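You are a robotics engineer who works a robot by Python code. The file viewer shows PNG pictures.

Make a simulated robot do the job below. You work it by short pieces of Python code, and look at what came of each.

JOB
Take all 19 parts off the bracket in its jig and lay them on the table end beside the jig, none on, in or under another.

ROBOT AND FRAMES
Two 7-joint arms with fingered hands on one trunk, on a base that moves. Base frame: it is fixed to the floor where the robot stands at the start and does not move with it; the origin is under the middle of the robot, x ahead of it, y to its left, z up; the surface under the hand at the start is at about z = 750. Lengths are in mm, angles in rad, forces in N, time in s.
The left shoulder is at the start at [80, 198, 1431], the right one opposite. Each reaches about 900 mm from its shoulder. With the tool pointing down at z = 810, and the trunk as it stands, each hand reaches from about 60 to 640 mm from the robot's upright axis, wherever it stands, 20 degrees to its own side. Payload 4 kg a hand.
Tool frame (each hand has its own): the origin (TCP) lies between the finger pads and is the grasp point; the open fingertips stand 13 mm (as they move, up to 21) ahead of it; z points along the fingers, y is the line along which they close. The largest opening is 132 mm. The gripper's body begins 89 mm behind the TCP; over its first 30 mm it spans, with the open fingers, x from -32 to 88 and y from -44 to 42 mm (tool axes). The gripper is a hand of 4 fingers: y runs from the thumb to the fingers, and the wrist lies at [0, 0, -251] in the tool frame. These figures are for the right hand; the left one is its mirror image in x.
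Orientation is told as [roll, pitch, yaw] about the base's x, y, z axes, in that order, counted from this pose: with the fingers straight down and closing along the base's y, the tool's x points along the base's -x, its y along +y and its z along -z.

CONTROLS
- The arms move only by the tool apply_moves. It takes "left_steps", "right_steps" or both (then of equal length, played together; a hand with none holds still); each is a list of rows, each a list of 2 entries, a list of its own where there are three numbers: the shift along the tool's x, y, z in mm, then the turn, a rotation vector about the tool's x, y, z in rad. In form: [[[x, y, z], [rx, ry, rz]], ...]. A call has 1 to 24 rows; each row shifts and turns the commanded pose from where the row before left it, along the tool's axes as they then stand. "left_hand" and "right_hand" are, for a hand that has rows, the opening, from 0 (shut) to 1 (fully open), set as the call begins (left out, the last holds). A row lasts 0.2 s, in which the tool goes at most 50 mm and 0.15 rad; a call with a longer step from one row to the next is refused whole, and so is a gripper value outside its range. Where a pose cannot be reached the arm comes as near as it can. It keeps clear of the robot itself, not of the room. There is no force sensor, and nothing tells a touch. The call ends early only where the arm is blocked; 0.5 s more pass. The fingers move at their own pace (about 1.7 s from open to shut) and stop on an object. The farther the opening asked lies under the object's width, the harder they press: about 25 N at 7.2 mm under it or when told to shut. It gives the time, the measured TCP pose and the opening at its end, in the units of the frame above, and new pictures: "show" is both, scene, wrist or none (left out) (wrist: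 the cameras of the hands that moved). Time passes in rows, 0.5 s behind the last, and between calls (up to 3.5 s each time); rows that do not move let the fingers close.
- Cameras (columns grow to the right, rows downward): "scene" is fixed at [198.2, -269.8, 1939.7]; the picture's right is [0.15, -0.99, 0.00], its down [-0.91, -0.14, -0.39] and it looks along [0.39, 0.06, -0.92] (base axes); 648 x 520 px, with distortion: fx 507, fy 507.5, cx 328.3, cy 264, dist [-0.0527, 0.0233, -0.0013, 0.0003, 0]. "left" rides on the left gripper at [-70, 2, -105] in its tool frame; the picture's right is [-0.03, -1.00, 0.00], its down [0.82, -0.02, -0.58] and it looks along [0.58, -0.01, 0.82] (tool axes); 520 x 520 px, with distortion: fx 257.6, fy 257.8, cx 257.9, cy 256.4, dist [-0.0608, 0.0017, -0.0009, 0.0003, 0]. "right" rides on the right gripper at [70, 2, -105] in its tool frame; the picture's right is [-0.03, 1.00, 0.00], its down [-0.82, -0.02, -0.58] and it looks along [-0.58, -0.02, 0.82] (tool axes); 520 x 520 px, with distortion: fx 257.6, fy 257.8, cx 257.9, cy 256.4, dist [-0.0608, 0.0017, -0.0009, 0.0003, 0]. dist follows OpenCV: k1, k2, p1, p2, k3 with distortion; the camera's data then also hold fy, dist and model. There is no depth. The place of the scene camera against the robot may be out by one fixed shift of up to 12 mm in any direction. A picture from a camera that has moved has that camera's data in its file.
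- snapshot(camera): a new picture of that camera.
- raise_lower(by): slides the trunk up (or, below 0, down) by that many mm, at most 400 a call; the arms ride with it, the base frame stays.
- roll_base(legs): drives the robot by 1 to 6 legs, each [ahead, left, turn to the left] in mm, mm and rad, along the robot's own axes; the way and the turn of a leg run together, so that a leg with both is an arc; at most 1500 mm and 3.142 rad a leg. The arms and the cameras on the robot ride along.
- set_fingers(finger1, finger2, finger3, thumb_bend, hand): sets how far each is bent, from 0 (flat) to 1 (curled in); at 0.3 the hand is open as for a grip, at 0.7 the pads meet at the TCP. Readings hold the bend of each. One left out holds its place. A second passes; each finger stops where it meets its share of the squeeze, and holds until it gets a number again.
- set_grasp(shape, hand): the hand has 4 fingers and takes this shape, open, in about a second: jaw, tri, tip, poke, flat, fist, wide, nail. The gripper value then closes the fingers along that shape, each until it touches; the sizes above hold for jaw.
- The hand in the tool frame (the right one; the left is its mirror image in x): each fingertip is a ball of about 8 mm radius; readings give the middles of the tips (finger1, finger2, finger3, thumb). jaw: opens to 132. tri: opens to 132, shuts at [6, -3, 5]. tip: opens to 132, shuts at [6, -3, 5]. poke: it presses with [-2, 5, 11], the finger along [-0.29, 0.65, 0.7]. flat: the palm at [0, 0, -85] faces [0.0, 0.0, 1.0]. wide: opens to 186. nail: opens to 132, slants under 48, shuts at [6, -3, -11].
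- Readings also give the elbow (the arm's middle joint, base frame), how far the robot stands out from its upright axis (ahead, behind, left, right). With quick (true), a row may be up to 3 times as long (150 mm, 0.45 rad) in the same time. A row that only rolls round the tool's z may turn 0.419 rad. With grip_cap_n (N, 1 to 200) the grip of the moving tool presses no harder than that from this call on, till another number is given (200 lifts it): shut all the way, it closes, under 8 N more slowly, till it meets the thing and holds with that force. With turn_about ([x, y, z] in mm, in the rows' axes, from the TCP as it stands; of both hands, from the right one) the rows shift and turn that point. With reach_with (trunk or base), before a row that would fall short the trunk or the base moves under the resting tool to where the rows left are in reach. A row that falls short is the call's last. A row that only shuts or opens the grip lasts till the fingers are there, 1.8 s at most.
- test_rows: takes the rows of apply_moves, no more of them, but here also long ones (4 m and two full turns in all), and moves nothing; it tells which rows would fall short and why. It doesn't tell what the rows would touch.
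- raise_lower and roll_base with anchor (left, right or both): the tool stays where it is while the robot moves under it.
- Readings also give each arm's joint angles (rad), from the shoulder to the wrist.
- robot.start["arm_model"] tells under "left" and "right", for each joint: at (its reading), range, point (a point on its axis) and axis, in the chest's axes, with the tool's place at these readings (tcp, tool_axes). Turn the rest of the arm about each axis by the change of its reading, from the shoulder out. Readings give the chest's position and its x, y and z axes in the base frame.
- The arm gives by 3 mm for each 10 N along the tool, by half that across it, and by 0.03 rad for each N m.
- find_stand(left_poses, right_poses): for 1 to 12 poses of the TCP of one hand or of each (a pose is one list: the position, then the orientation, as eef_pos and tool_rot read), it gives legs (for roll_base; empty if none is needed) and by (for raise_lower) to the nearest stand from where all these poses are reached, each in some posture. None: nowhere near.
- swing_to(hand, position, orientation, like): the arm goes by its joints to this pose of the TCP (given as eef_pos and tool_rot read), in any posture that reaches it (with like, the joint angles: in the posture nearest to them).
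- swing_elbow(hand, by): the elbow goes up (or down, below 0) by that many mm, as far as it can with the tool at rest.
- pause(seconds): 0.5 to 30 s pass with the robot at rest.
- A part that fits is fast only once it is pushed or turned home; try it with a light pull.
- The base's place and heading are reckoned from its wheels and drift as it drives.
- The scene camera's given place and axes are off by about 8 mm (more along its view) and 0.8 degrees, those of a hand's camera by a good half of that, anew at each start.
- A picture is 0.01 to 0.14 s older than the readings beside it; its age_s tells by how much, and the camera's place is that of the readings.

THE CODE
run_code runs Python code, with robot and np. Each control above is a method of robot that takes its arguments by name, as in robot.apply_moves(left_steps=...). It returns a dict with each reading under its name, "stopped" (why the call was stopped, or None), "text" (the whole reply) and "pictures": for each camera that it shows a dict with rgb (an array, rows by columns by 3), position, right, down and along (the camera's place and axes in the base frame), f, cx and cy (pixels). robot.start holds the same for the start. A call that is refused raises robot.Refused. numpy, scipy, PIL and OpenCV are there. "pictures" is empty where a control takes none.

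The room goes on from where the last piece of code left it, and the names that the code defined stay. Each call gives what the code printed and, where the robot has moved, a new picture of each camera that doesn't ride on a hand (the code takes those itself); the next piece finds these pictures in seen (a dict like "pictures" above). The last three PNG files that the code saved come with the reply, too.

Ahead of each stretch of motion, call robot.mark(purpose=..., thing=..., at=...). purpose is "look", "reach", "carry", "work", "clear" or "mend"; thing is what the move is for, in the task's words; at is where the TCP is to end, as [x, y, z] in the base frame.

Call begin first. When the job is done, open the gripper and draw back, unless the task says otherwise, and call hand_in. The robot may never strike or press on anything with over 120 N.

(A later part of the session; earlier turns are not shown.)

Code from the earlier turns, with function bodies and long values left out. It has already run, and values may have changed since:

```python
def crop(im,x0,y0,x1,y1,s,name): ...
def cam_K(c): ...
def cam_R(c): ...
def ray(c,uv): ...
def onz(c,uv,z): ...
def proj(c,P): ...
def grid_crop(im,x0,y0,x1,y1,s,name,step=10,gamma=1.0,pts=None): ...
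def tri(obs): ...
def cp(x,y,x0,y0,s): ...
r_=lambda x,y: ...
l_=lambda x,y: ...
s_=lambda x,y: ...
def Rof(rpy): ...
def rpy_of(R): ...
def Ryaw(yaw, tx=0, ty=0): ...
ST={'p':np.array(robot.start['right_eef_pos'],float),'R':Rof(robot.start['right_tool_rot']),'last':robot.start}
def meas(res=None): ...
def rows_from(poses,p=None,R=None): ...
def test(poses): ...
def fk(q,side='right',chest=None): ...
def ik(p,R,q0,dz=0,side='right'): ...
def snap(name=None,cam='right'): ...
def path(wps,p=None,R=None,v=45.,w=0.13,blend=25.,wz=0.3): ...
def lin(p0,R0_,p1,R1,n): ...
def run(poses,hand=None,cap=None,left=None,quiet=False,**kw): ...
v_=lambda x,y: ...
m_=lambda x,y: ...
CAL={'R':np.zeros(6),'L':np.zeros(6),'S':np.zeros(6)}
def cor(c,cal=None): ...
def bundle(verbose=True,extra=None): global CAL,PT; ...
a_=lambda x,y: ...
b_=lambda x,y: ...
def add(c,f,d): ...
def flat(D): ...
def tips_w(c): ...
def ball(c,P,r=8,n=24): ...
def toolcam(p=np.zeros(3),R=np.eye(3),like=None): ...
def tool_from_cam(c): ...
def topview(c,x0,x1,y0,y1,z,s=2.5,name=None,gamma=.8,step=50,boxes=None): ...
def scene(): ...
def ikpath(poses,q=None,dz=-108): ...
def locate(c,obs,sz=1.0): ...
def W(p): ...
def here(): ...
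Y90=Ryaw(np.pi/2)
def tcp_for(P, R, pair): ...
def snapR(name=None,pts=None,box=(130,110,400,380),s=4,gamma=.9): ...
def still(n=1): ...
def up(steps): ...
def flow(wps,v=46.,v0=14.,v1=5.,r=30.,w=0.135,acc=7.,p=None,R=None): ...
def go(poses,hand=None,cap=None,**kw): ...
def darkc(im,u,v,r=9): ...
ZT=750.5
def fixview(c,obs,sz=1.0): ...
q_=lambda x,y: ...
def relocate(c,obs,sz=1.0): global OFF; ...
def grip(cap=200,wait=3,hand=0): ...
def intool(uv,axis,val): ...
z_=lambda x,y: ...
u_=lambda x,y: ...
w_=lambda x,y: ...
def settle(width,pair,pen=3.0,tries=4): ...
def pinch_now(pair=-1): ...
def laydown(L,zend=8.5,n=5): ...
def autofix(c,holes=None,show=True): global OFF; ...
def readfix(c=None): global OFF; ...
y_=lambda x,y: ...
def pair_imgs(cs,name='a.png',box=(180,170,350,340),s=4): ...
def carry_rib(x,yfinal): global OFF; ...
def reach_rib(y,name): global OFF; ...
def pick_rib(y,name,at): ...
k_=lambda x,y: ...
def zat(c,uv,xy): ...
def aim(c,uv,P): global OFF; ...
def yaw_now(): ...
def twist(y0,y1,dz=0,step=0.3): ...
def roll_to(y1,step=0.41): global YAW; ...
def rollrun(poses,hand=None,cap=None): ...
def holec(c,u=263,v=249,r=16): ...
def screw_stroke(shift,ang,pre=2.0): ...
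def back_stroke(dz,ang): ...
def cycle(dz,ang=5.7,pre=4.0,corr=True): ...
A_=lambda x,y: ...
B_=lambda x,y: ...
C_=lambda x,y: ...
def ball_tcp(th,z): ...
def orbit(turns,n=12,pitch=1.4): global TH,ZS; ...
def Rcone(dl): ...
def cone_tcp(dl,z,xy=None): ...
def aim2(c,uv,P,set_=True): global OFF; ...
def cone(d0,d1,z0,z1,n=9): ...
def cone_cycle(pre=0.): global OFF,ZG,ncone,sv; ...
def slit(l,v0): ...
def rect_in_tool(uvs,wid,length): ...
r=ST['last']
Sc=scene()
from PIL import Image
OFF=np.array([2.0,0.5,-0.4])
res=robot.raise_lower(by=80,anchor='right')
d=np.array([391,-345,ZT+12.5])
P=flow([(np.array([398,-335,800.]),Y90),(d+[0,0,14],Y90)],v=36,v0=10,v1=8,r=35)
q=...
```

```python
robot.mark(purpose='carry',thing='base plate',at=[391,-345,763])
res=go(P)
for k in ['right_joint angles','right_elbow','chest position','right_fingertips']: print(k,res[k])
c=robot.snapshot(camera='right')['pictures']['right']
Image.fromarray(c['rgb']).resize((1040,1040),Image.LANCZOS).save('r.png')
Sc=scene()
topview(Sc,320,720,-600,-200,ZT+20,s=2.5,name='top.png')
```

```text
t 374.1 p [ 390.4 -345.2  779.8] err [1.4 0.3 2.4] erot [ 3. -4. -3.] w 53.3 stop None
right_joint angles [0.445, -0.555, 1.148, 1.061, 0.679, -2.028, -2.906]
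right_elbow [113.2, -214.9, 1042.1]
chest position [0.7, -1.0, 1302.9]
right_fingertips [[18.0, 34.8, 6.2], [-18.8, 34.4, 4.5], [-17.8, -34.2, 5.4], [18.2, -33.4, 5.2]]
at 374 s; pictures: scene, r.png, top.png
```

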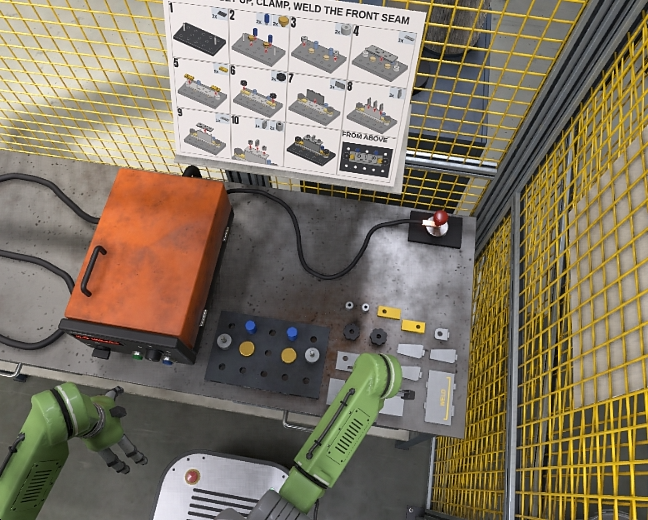

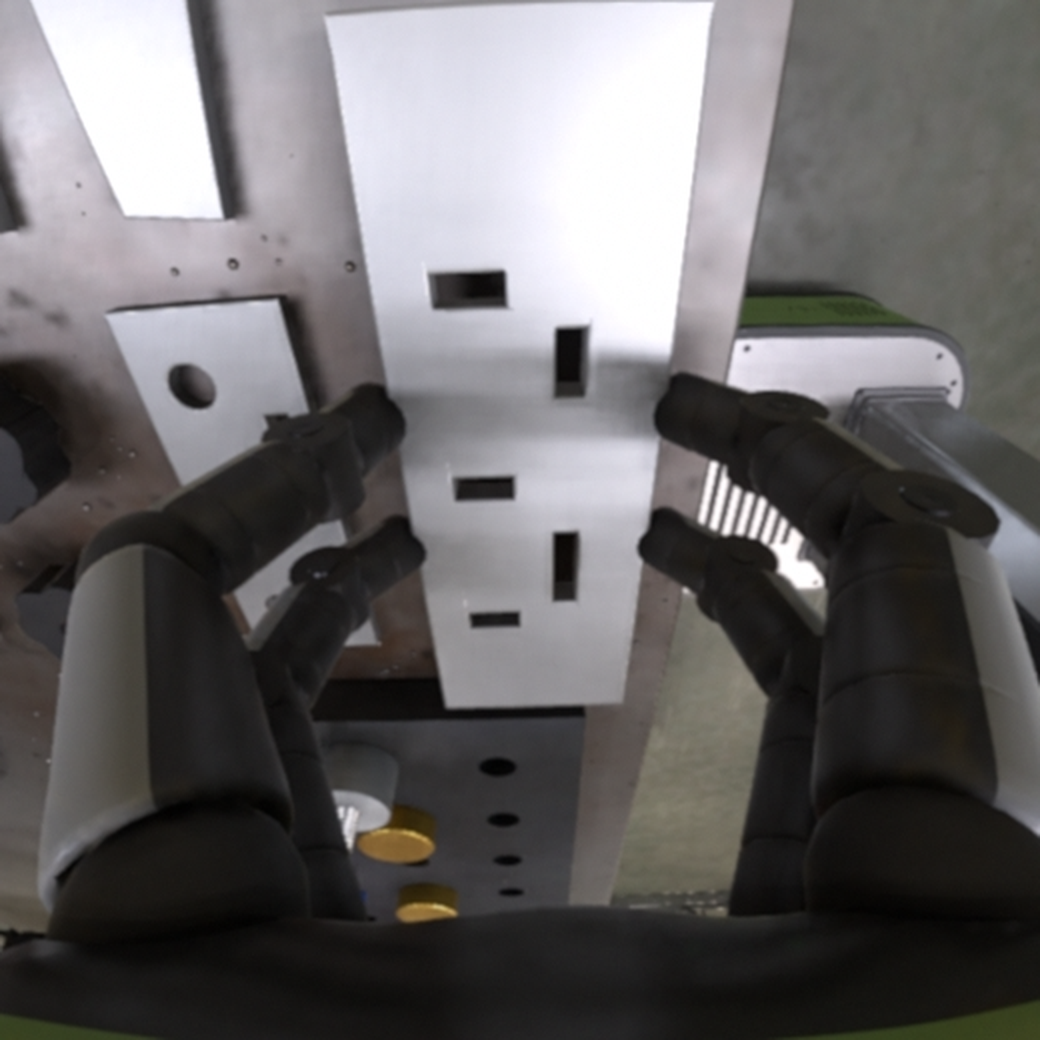

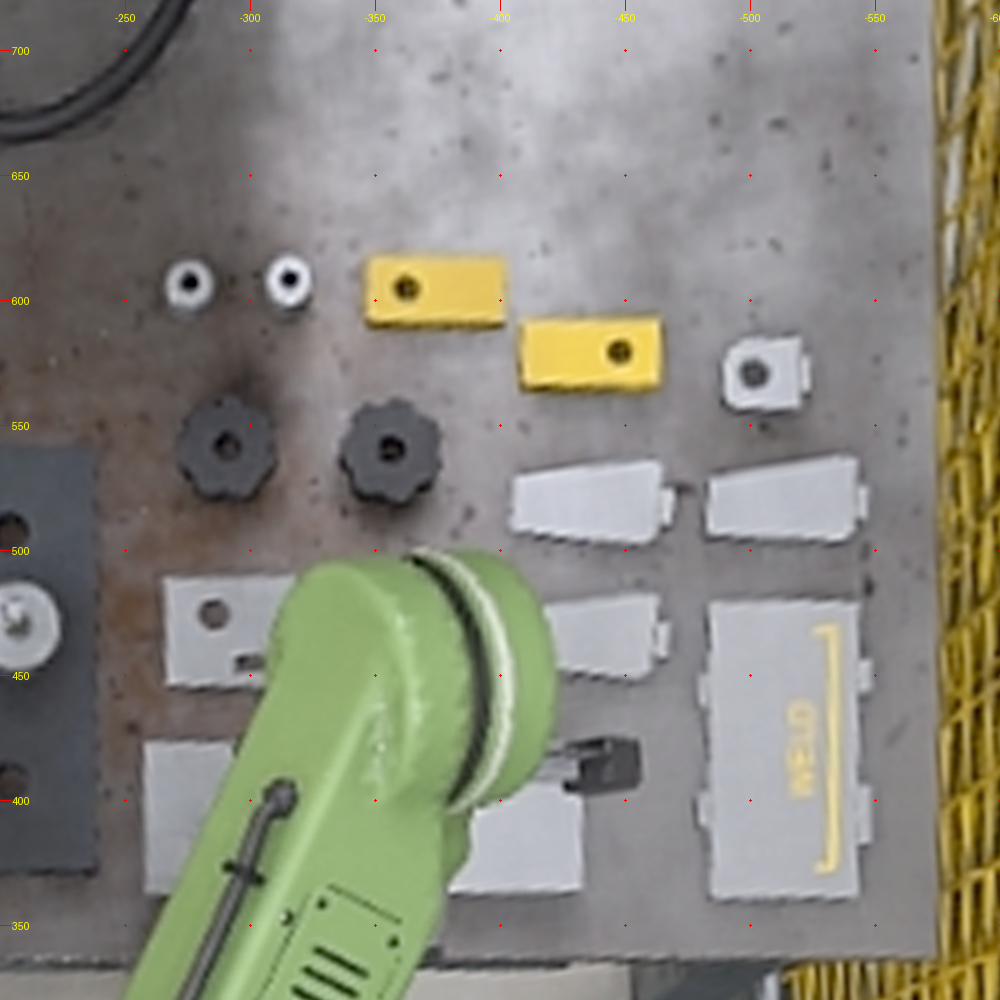

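```python
dz=meas()[0][2]+OFF[2]-763.3
print(dz)
res=go(up([-6,-5,-3,-(dz-14)]))
print(res['right_fingertips'])
res=run(still(2),cap=3)
print(res['right_fingertips'])
robot.mark(purpose='clear',thing='base plate',at=[391,-345,763])
res=run(still(1),hand=0.52,cap=200)
print(res['right_fingertips'])
c=robot.snapshot(camera='right')['pictures']['right']
Image.fromarray(c['rgb']).resize((1040,1040),Image.LANCZOS).save('r.png')
l=snap(None,'left')
Image.fromarray(l['rgb']).resize((1040,1040),Image.LANCZOS).save('l.png')
```

```text
16.100000000000023
t 375.3 p [ 389.9 -344.2  765. ] err [0.9 1.3 3.7] erot [-1. -2. -3.] w 53.3 stop None
[[18.0, 34.8, 6.2], [-18.8, 34.4, 4.5], [-17.8, -34.2, 5.4], [18.2, -33.4, 5.2]]
t 376.2 p [ 389.6 -344.   764.9] err [0.6 1.5 3.6] erot [ 1. -0. -3.] w 55.6 stop None
[[18.0, 34.8, 6.2], [-18.8, 34.4, 4.5], [-17.7, -36.5, 4.3], [18.0, -36.4, 5.1]]
t 377.4 p [ 389.4 -344.5  764.7] err [0.4 1.  3.4] erot [-1. -2. -3.] w 69.2 stop None
[[18.3, 43.9, 5.3], [-17.5, 43.9, 5.1], [-18.1, -42.3, 5.1], [17.6, -41.5, 4.4]]
at 377 s; pictures: scene, r.png, l.png
```

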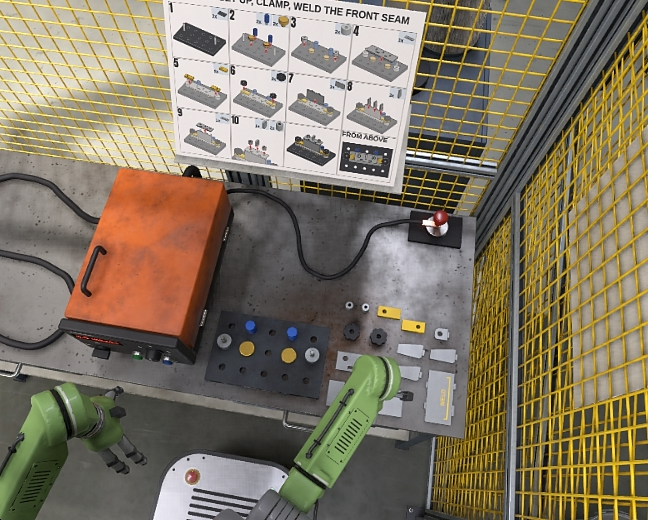

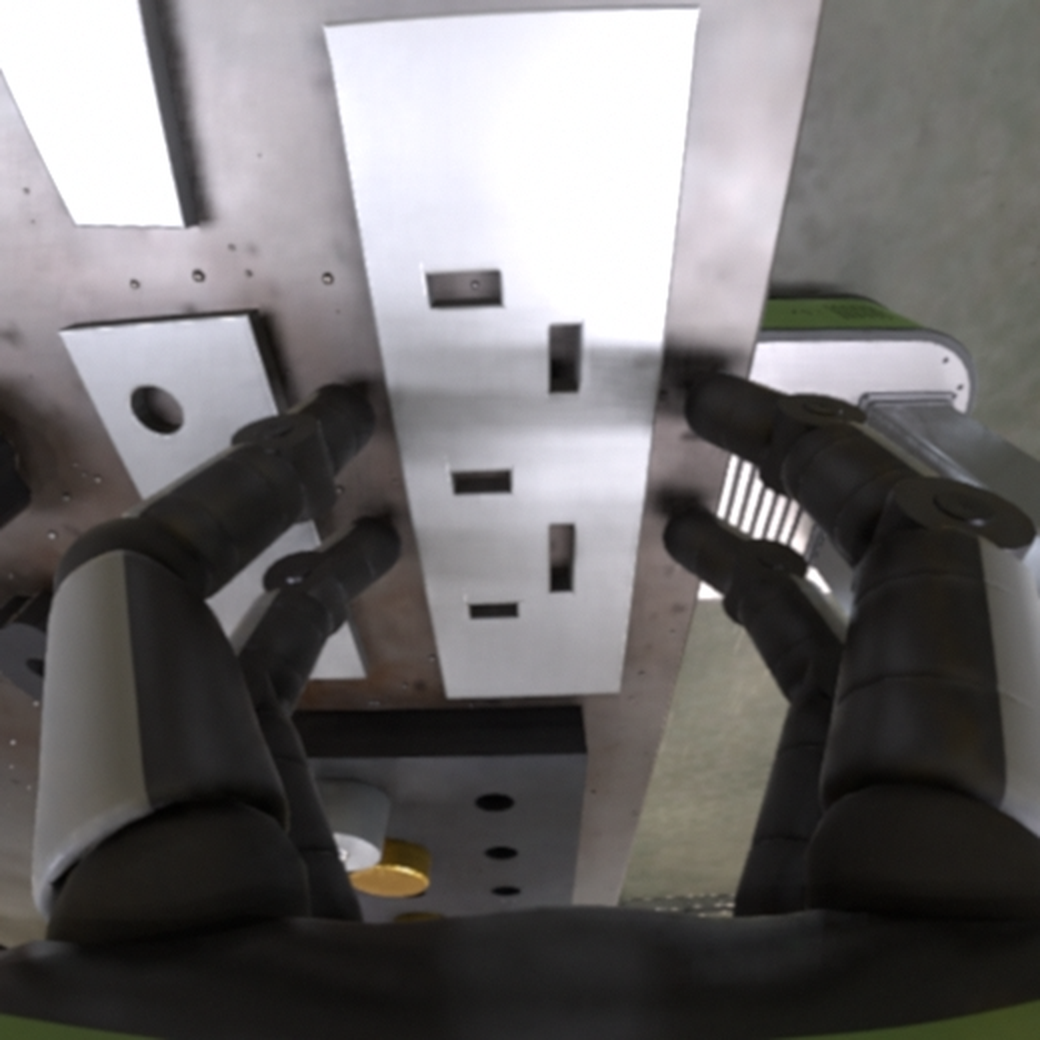

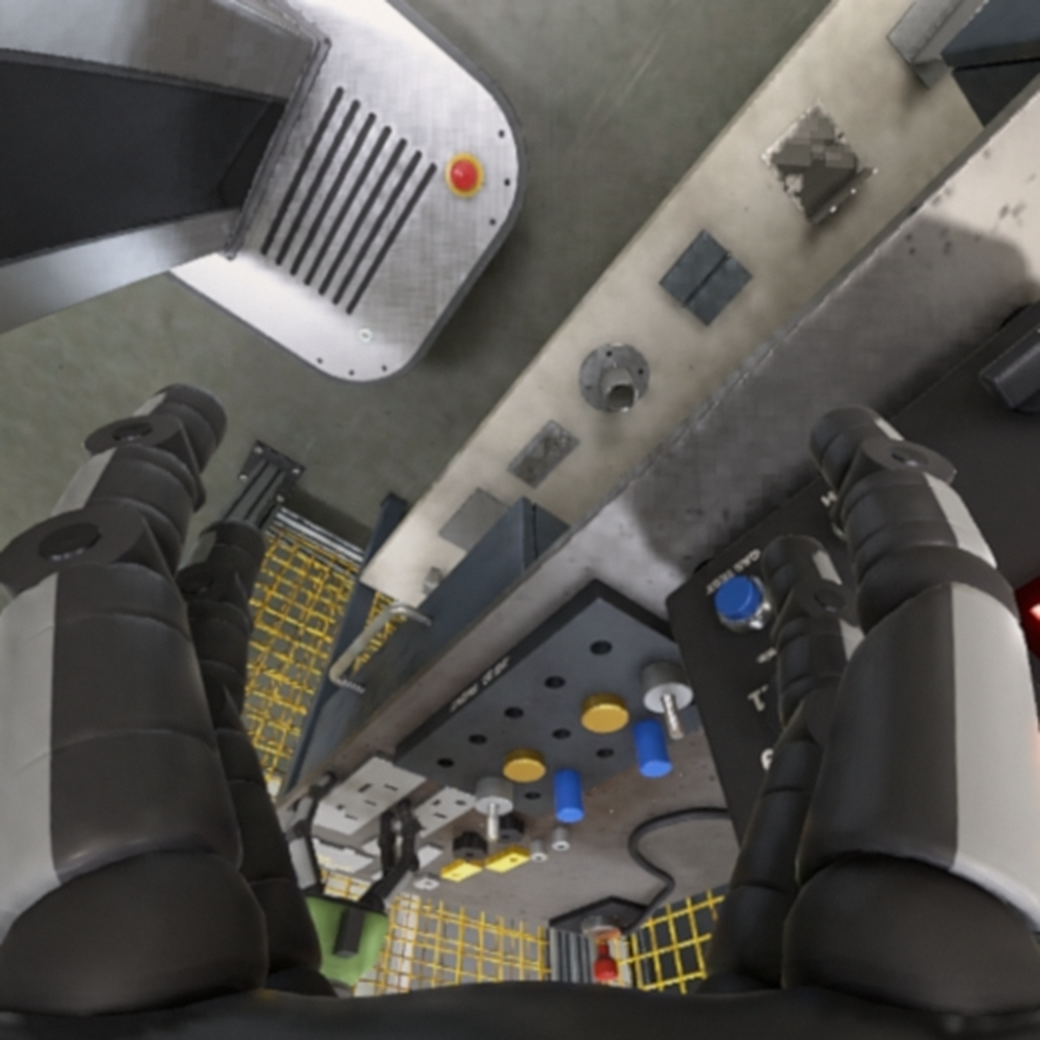

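```python
Sc=scene()
topview(Sc,400,560,-240,40,783,s=4,name='top783.png',step=25)
topview(Sc,400,560,-240,40,807,s=4,name='top807.png',step=25)
```

```text
at 377 s; pictures: top783.png, top807.png
```

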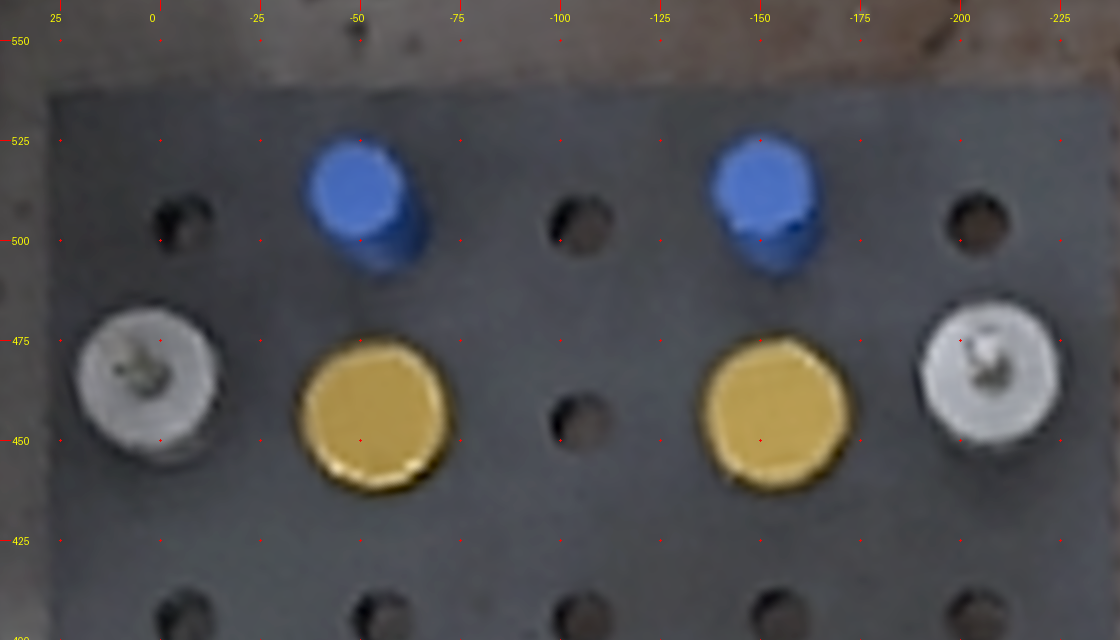

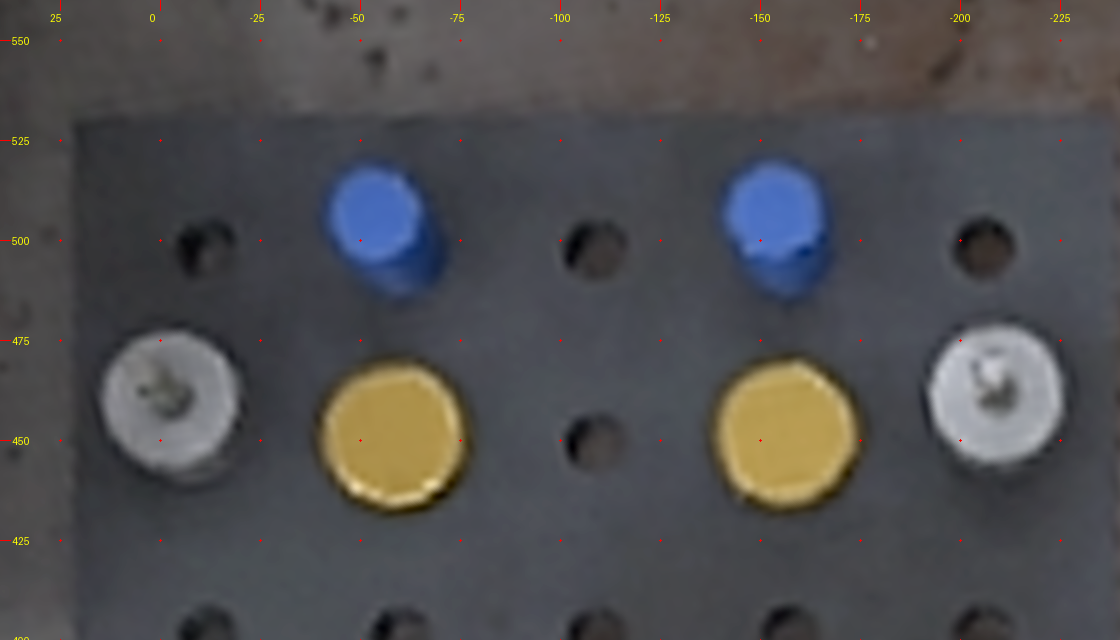

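```python
readfix()
print(OFF)
R30=Ryaw(np.radians(30))
PIN=[np.array([507.5,-153.8,807.]),np.array([507.5,-53.6,807.])]
hv=tcp_for(PIN[0]+[0,0,16],R30,1)
h=here()
P=flow([(h+[0,0,30],Y90),(np.array([445,-290,850.]),Ryaw(np.radians(62))),(np.array([508,-190,852.]),Ryaw(np.radians(35))),(hv,R30)],r=35)
print(len(P),test(P))
for p_,R_ in P: print(np.round(p_+OFF),round(np.degrees(np.arctan2(-R_[1,0],-R_[0,0]))))
robot.mark(purpose='reach',thing='right blue locating pin',at=[float(x) for x in tcp_for(PIN[0]+[0,0,-11],R30,1)])
res=go(P)
print(res['right_joint angles'],res['chest position'])
c=snapR(); cc=autofix(c)
th=np.linspace(0,2*np.pi,12,endpoint=False); circ=lambda C,r:np.array(C)+r*np.c_[np.cos(th),np.sin(th),0*th]
grid_crop(c['rgb'],130,100,400,370,4,'a.png',gamma=.8,pts=proj(cc if cc else cor(c),np.r_[circ(PIN[0],12),circ([457.6,-153.7,783],18)]))
```

```text
[2.4 1.5 3. ]
12 every row is in reach
right fingertips at the last pose, as now bent (base frame): [[483.0, -117.0, 821.0], [514.0, -99.0, 821.0], [557.0, -174.0, 821.0], [526.0, -192.0, 821.0]]
[ 392. -344.  783.] 90
[ 401. -335.  802.] 84
[ 417. -319.  820.] 77
[ 431. -304.  835.] 69
[ 445. -287.  845.] 62
[ 463. -262.  851.] 54
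[ 480. -234.  851.] 47
[ 497. -206.  851.] 40
[ 510. -182.  846.] 34
[ 517. -164.  838.] 32
[ 521. -151.  832.] 31
[ 523. -145.  828.] 30
t 380.4 p [ 520.1 -144.3  824.5] err [-0.59  2.   -0.5 ] erot [ 3. -2. -2.] w 69.2 stop None
[-0.117, -0.18, 1.276, 0.513, 0.646, -1.962, -1.333] [0.7, 1.1, 1310.9]
cam-cmd [ 1.71  0.73 -1.71] eef-cmd [-0.59  2.   -0.5 ]
holes 4 OFF [ 2.05  2.71 -1.52] true-eef [ 2.64  0.71 -1.02] d [0.34 1.98 0.19]
at 380 s; pictures: scene, a.png
```

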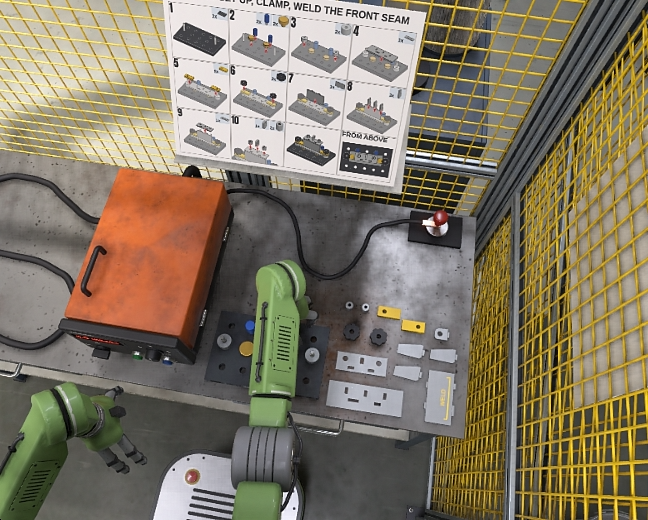

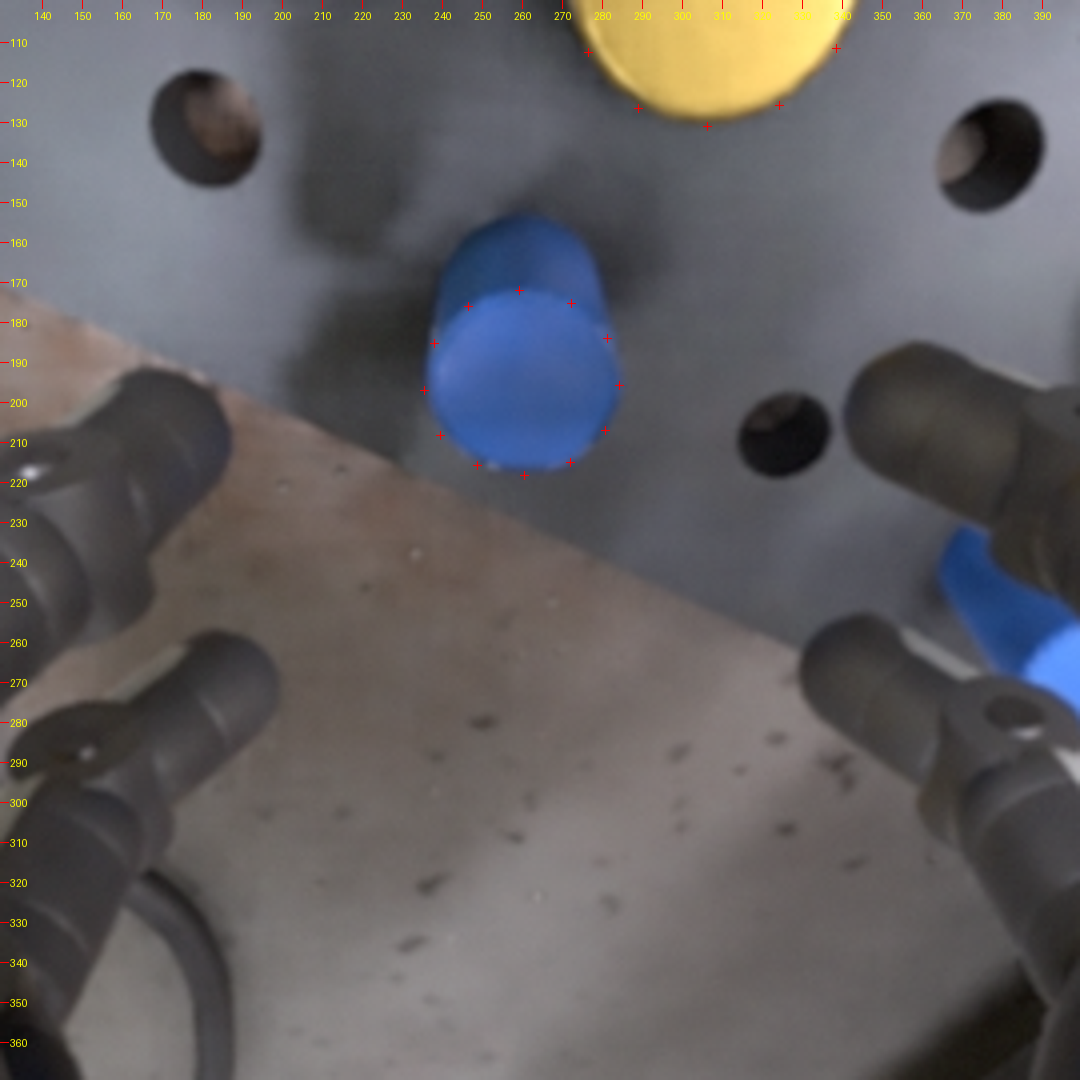

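```python
g=tcp_for(PIN[0]+[0,0,-12],R30,1)
res=go(flow([(g,R30)],v=16,v0=10,v1=4),hand=0.33)
c0=snapR()
res=run(still(3),hand=0,cap=200); print(res['right_fingertips']); print(settle(24,1))
c1=snapR()
robot.mark(purpose='carry',thing='right blue locating pin',at=[393,-449,795])
res=go(up([1,2,3,4,6,8,8])); print(res['right_fingertips'])
c2=snapR()
pair_imgs([c0,c1,c2],'a.png',box=(190,130,330,300),s=3.5)
l=snap(None,'left'); grid_crop(l['rgb'],230,350,370,450,8,'l.png',gamma=.8)
```

```text
t 381.5 p [ 521.  -146.3  801.7] err [-0.04  1.21  0.18] erot [ 2.  0. -2.] w 38.4 stop None
cam-cmd [2.01 0.4  1.13] eef-cmd [-0.04  1.21  0.18]
t 383.4 p [ 520.6 -146.3  801.5] err [-0.44  1.21 -0.02] erot [ 2.  0. -2.] w 11.5 stop None
[[18.1, 17.5, 6.0], [-18.2, 6.3, 5.3], [-17.9, -5.9, 4.8], [18.4, -17.0, 5.1]]
True
cam-cmd [1.72 0.42 0.85] eef-cmd [-0.44  1.21 -0.02]
t 385.3 p [ 521.8 -145.8  834.3] err [0.76 1.71 0.78] erot [ 3. -2. -2.] w 11.9 stop None
[[18.0, 17.3, 4.1], [-18.2, 6.1, 4.1], [-18.3, -3.9, 3.7], [18.3, -16.6, 3.5]]
cam-cmd [3.59 0.74 0.85] eef-cmd [0.76 1.71 0.78]
at 385 s; pictures: scene, a.png, l.png
```

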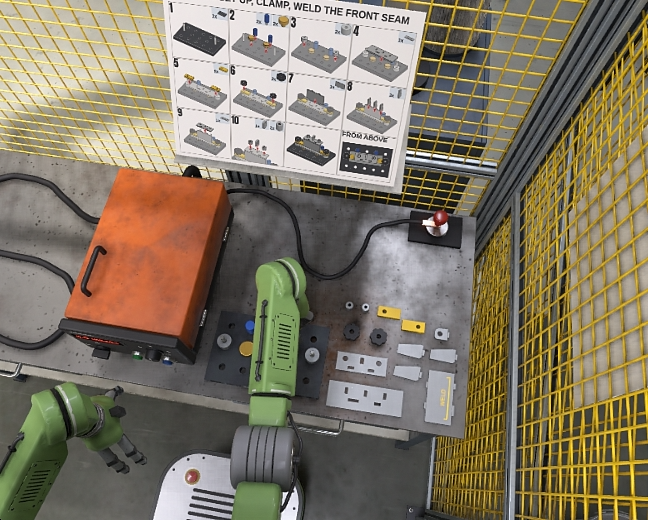

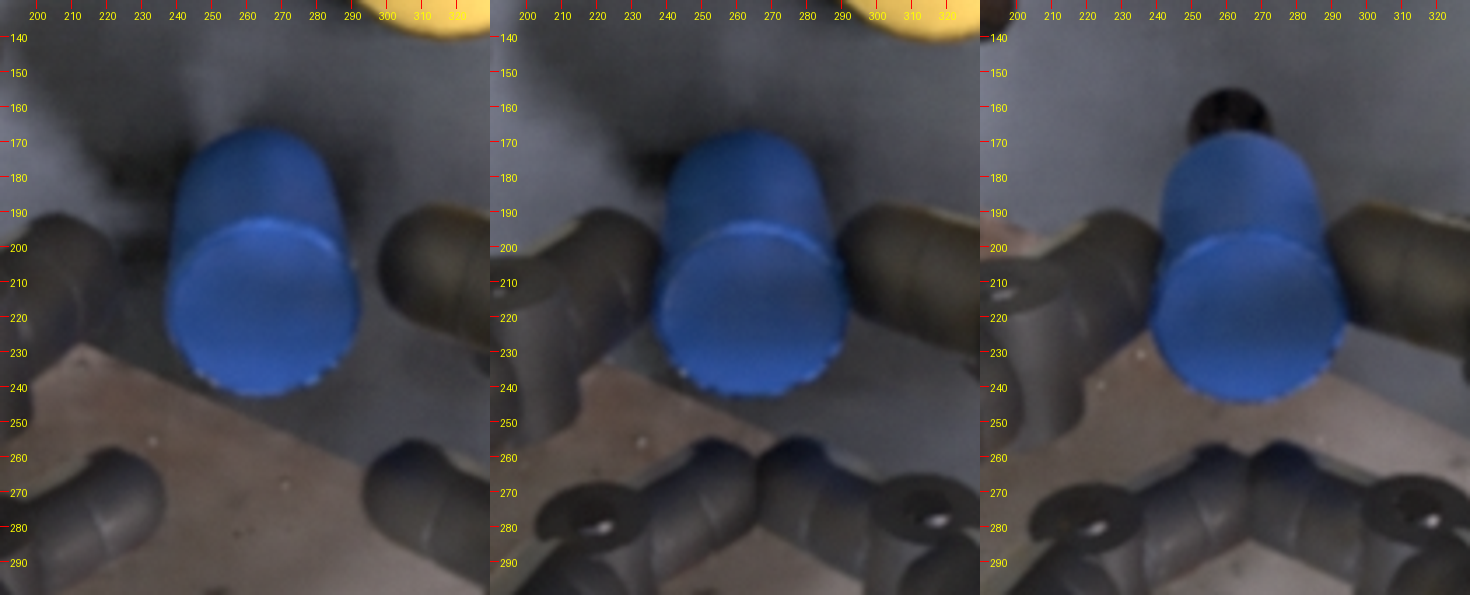

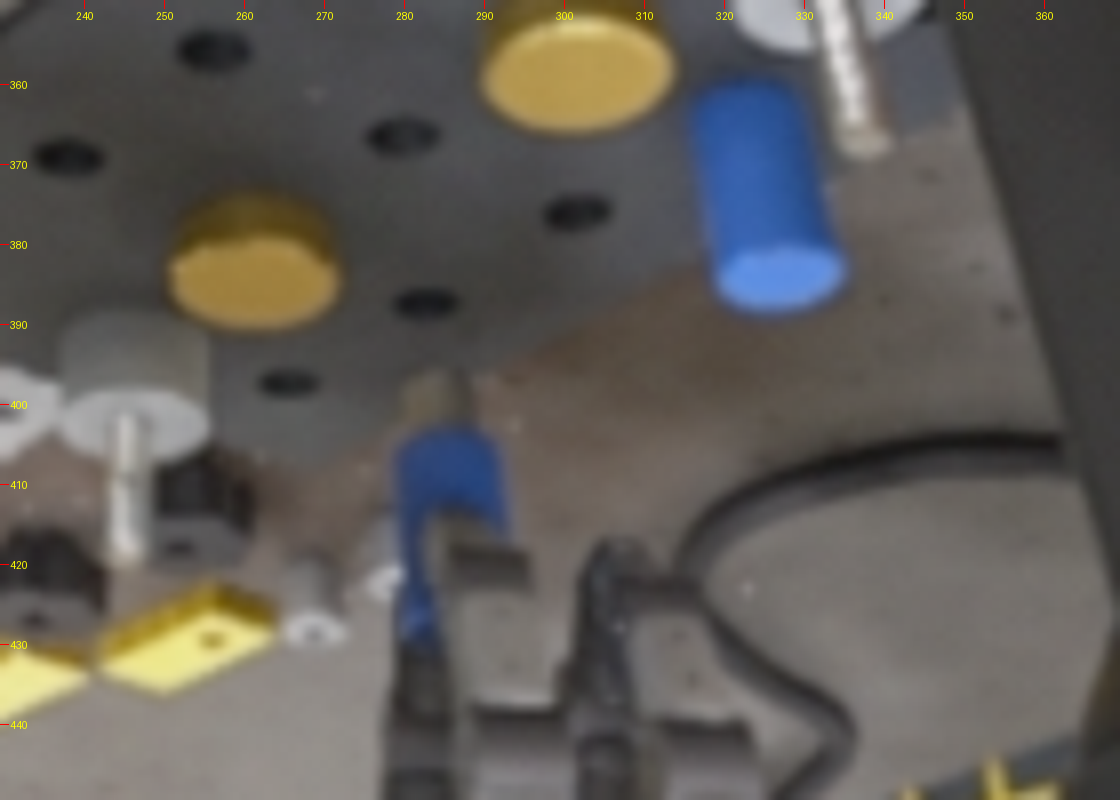

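```python
l['kind']='L' if 'L' in CAL else None
print(CAL.keys(), l['position'])
L=cor(l) if l['kind'] else l
u=np.array(L['position'][:2])-PIN[0][:2]; u/=np.linalg.norm(u)
ax=PIN[0][:2]
z0=zat(L,(282.7,387.3),ax); print('hole',z0)
print('spigot bottom',zat(L,(284.3,395.6),ax+u*7.8)-z0+770.8,'blue bottom',zat(L,(285.2,402.6),ax+u*12)-z0+770.8)
print('other pin bottom', zat(L,(323,359.3),PIN[1][:2]+12*(np.array(L['position'][:2])-PIN[1][:2])/np.linalg.norm(np.array(L['position'][:2])-PIN[1][:2]))-z0+770.8,'top',zat(L,(326.6,384),PIN[1][:2])-z0+770.8)
print(l['rgb'][392:408,284].tolist())
print(meas()[0], 'pin top in tool', intool((265.3,220.3),0,18))
grid_crop(l['rgb'],265,378,305,418,24,'l.png',gamma=.7,step=2)
```

```text
dict_keys(['R', 'L', 'S']) [ 183.9  187.9 1014.3]
hole 768.6589135242226
spigot bottom 790.0643047349405 blue bottom 804.2569693699936
other pin bottom 770.9245354915969 top 806.3470679506332
[[50, 48, 48], [50, 48, 48], [49, 47, 46], [52, 50, 48], [65, 61, 57], [75, 70, 64], [76, 70, 61], [76, 71, 60], [76, 70, 59], [73, 67, 58], [66, 63, 62], [52, 55, 69], [38, 49, 80], [33, 50, 93], [31, 51, 99], [30, 50, 99]]
[ 521.8 -145.8  834.3] pin top in tool [18.    0.48 -8.1 ]
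at 385 s; pictures: l.png
```

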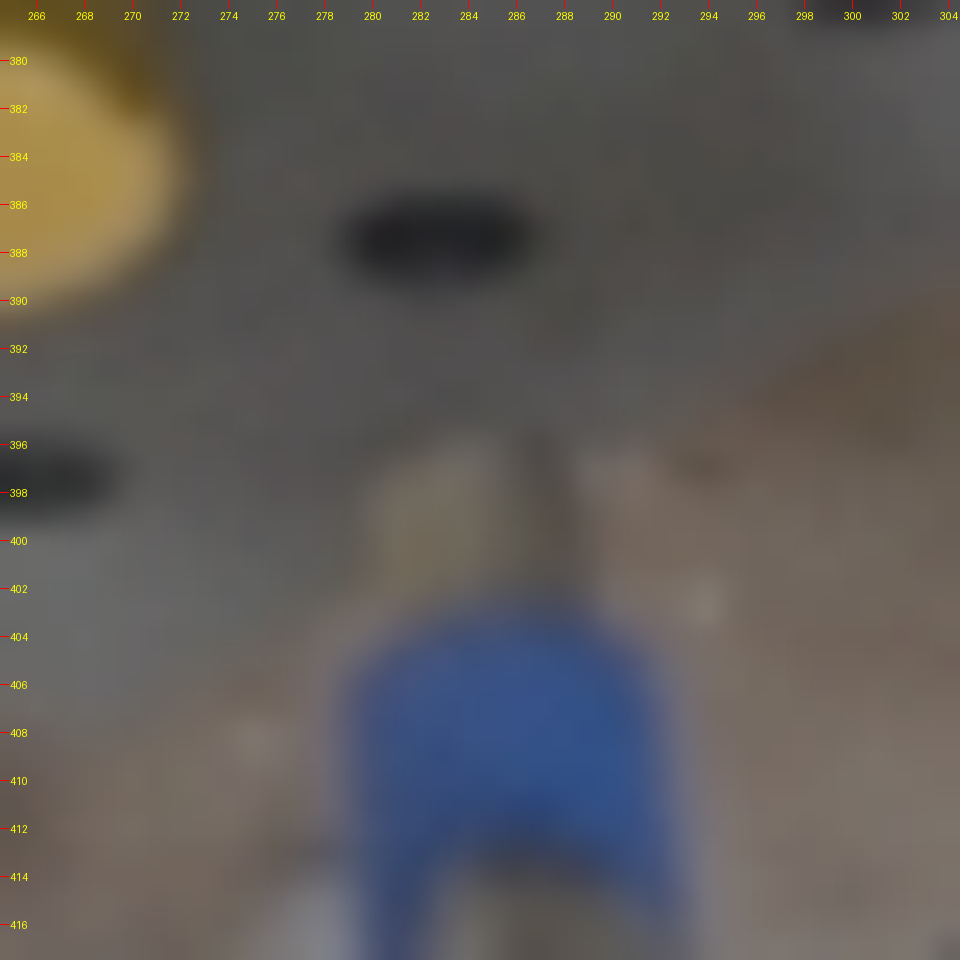

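```python
readfix()
A=np.array([385,-456,ZT+39.]) # pinch point when standing
dA=tcp_for(A,R30,1); print(dA)
P=flow([(tcp_for([515,-245,845],R30,1),R30),(dA+[10,12,30],R30),(dA+[0,0,5],R30)],r=40,v1=4)
print(len(P),test(P))
for p_,R_ in P: print(np.round(p_+OFF+R_@[18,0,44]))
robot.mark(purpose='carry',thing='right blue locating pin',at=[float(x) for x in dA])
res=go(P)
print(res['right_joint angles'],res['chest position'],res['right_fingertips'])
c3=snapR('a.png',box=(130,60,400,330))
l=snap(None,'left'); grid_crop(l['rgb'],120,370,240,460,8,'l.png',gamma=.8)
```

```text
[ 400.59 -447.    794.5 ]
12 every row is in reach
right fingertips at the last pose, as now bent (base frame): [[373.0, -443.0, 796.0], [410.0, -435.0, 796.0], [415.0, -444.0, 796.0], [390.0, -472.0, 796.0]]
[ 510. -172.  793.]
[ 512. -200.  798.]
[ 511. -236.  803.]
[ 496. -277.  802.]
[ 473. -314.  797.]
[ 451. -351.  792.]
[ 431. -384.  788.]
[ 415. -411.  785.]
[ 401. -433.  780.]
[ 392. -447.  772.]
[ 387. -453.  761.]
[ 385. -456.  756.]
t 388.6 p [ 397.7 -450.3  800.3] err [-0.13 -1.09  1.18] erot [2. 3. 0.] w 11.9 stop None
[0.668, -0.339, 1.267, 0.651, 0.623, -1.927, -2.138] [1.1, -1.3, 1314.6] [[18.0, 17.3, 4.1], [-18.2, 6.1, 4.1], [-18.3, -3.9, 3.7], [18.0, -14.3, 3.7]]
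cam-cmd [2.11 0.33 0.19] eef-cmd [-0.13 -1.09  1.18]
at 389 s; pictures: scene, a.png, l.png
```

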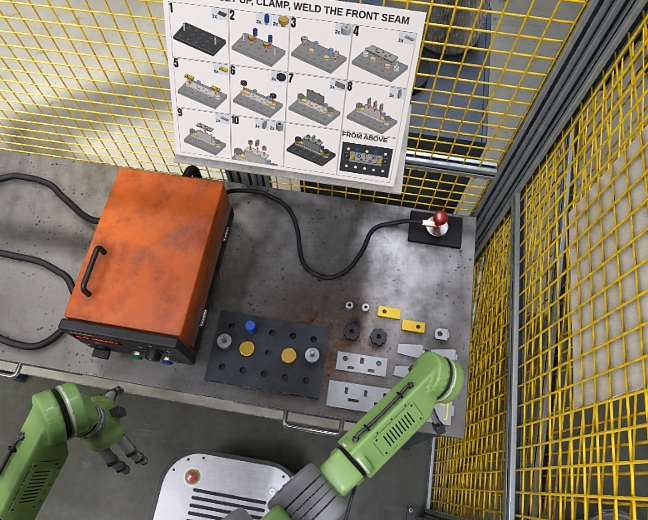

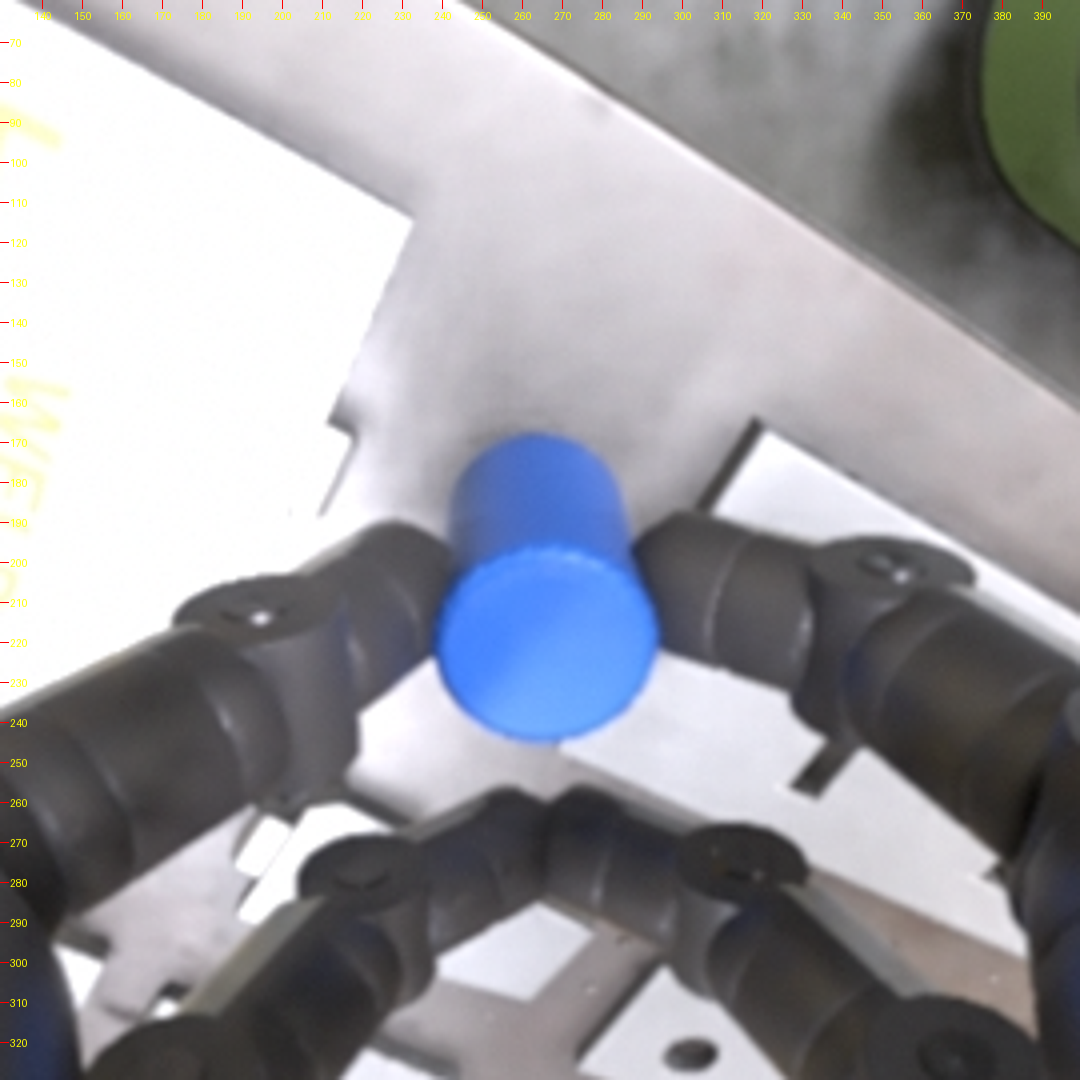

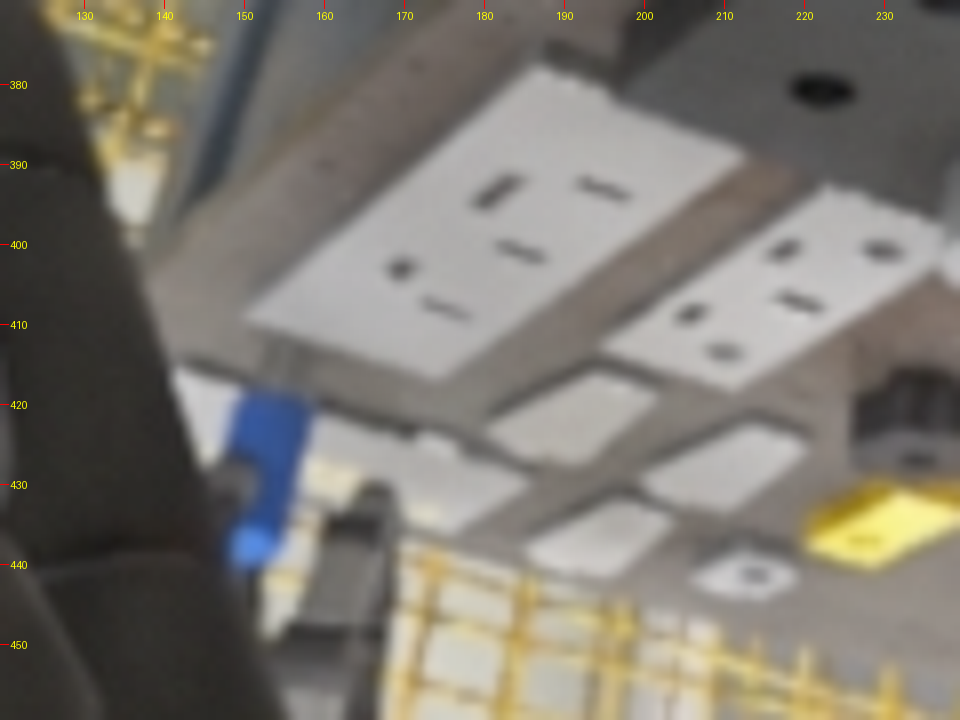

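```python
res=go(up([-3,-2.5,-1.5])); print(res['right_fingertips'])
c4=snapR()
def blue(c,box=(215,140,315,270)):
    a=c['rgb'][box[1]:box[3],box[0]:box[2]].astype(float); m=np.clip((a[...,2]-a[...,0])/(a[...,2]+10)/.45,0,1); m=np.clip((m-.3)/.4,0,1)
    ys,xs=np.mgrid[box[1]:box[3],box[0]:box[2]]
    return np.round([(m*xs).sum()/m.sum(),(m*ys).sum()/m.sum(),m.sum()],2)
print(blue(c1),blue(c2),blue(c3),blue(c4))
pair_imgs([c3,c4],'a.png',box=(190,130,330,300),s=4)
```

```text
t 389.3 p [ 397.7 -449.4  795.7] err [-0.13 -0.19  3.58] erot [ 3.  1. -3.] w 12.1 stop None
[[18.0, 17.3, 4.1], [-18.2, 6.1, 4.1], [-18.3, -3.9, 3.7], [18.0, -14.3, 3.7]]
cam-cmd [ 2.56 -0.24  4.39] eef-cmd [-0.13 -0.19  3.58]
[ 264.04  209.34 4018.86] [ 265.64  209.34 3855.12] [ 265.43  208.67 3604.36] [ 265.29  209.51 3585.13]
at 389 s; pictures: scene, a.png
```

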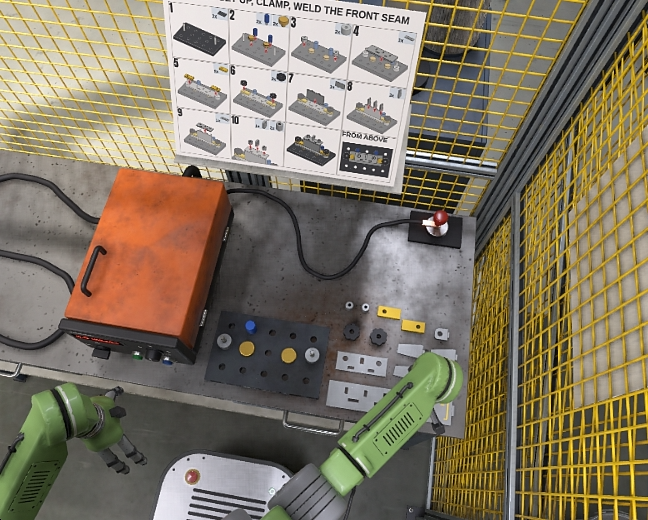

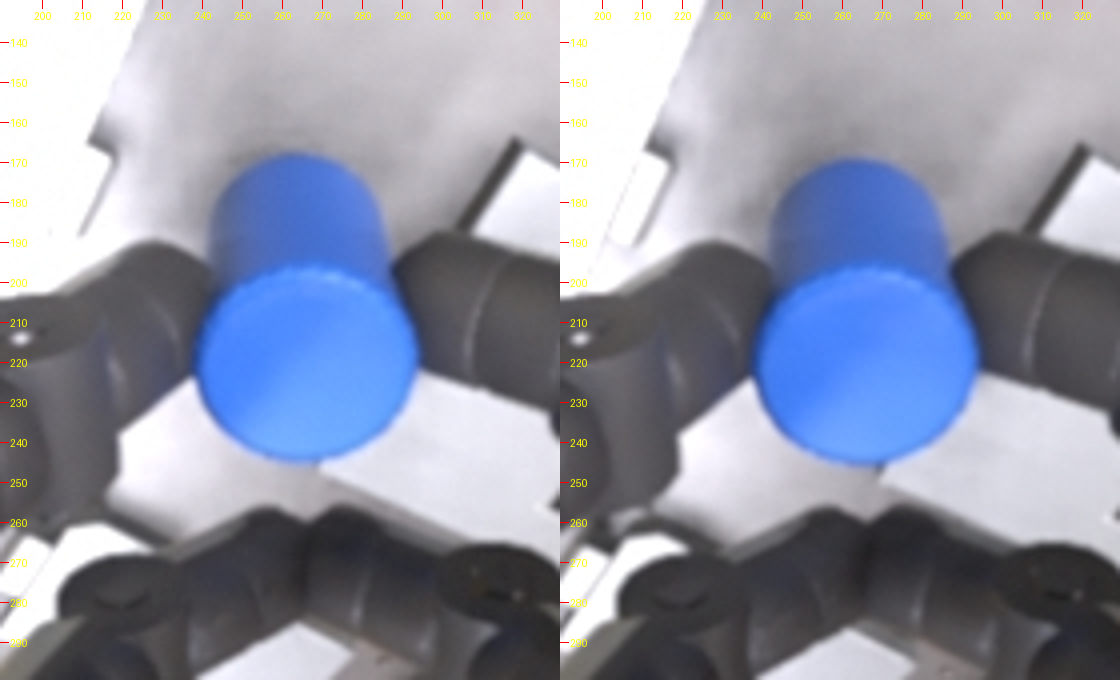

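```python
robot.mark(purpose='clear',thing='right blue locating pin',at=[400,-447,830])
res=run(still(1),hand=0.32); print(res['right_fingertips'])
c5=snapR(); print(blue(c5))
pair_imgs([c4,c5],'a.png',box=(190,130,330,300),s=4)
```

```text
t 390.7 p [ 398.5 -449.   793.3] err [0.67 0.21 1.18] erot [ 0.  4. -3.] w 43.3 stop None
[[17.6, 30.2, 5.2], [-17.9, 28.6, 5.6], [-18.6, -28.2, 4.9], [18.2, -28.6, 4.8]]
cam-cmd [2.51 0.05 0.15] eef-cmd [0.67 0.21 1.18]
[ 265.58  212.18 3667.24]
at 391 s; pictures: scene, a.png
```

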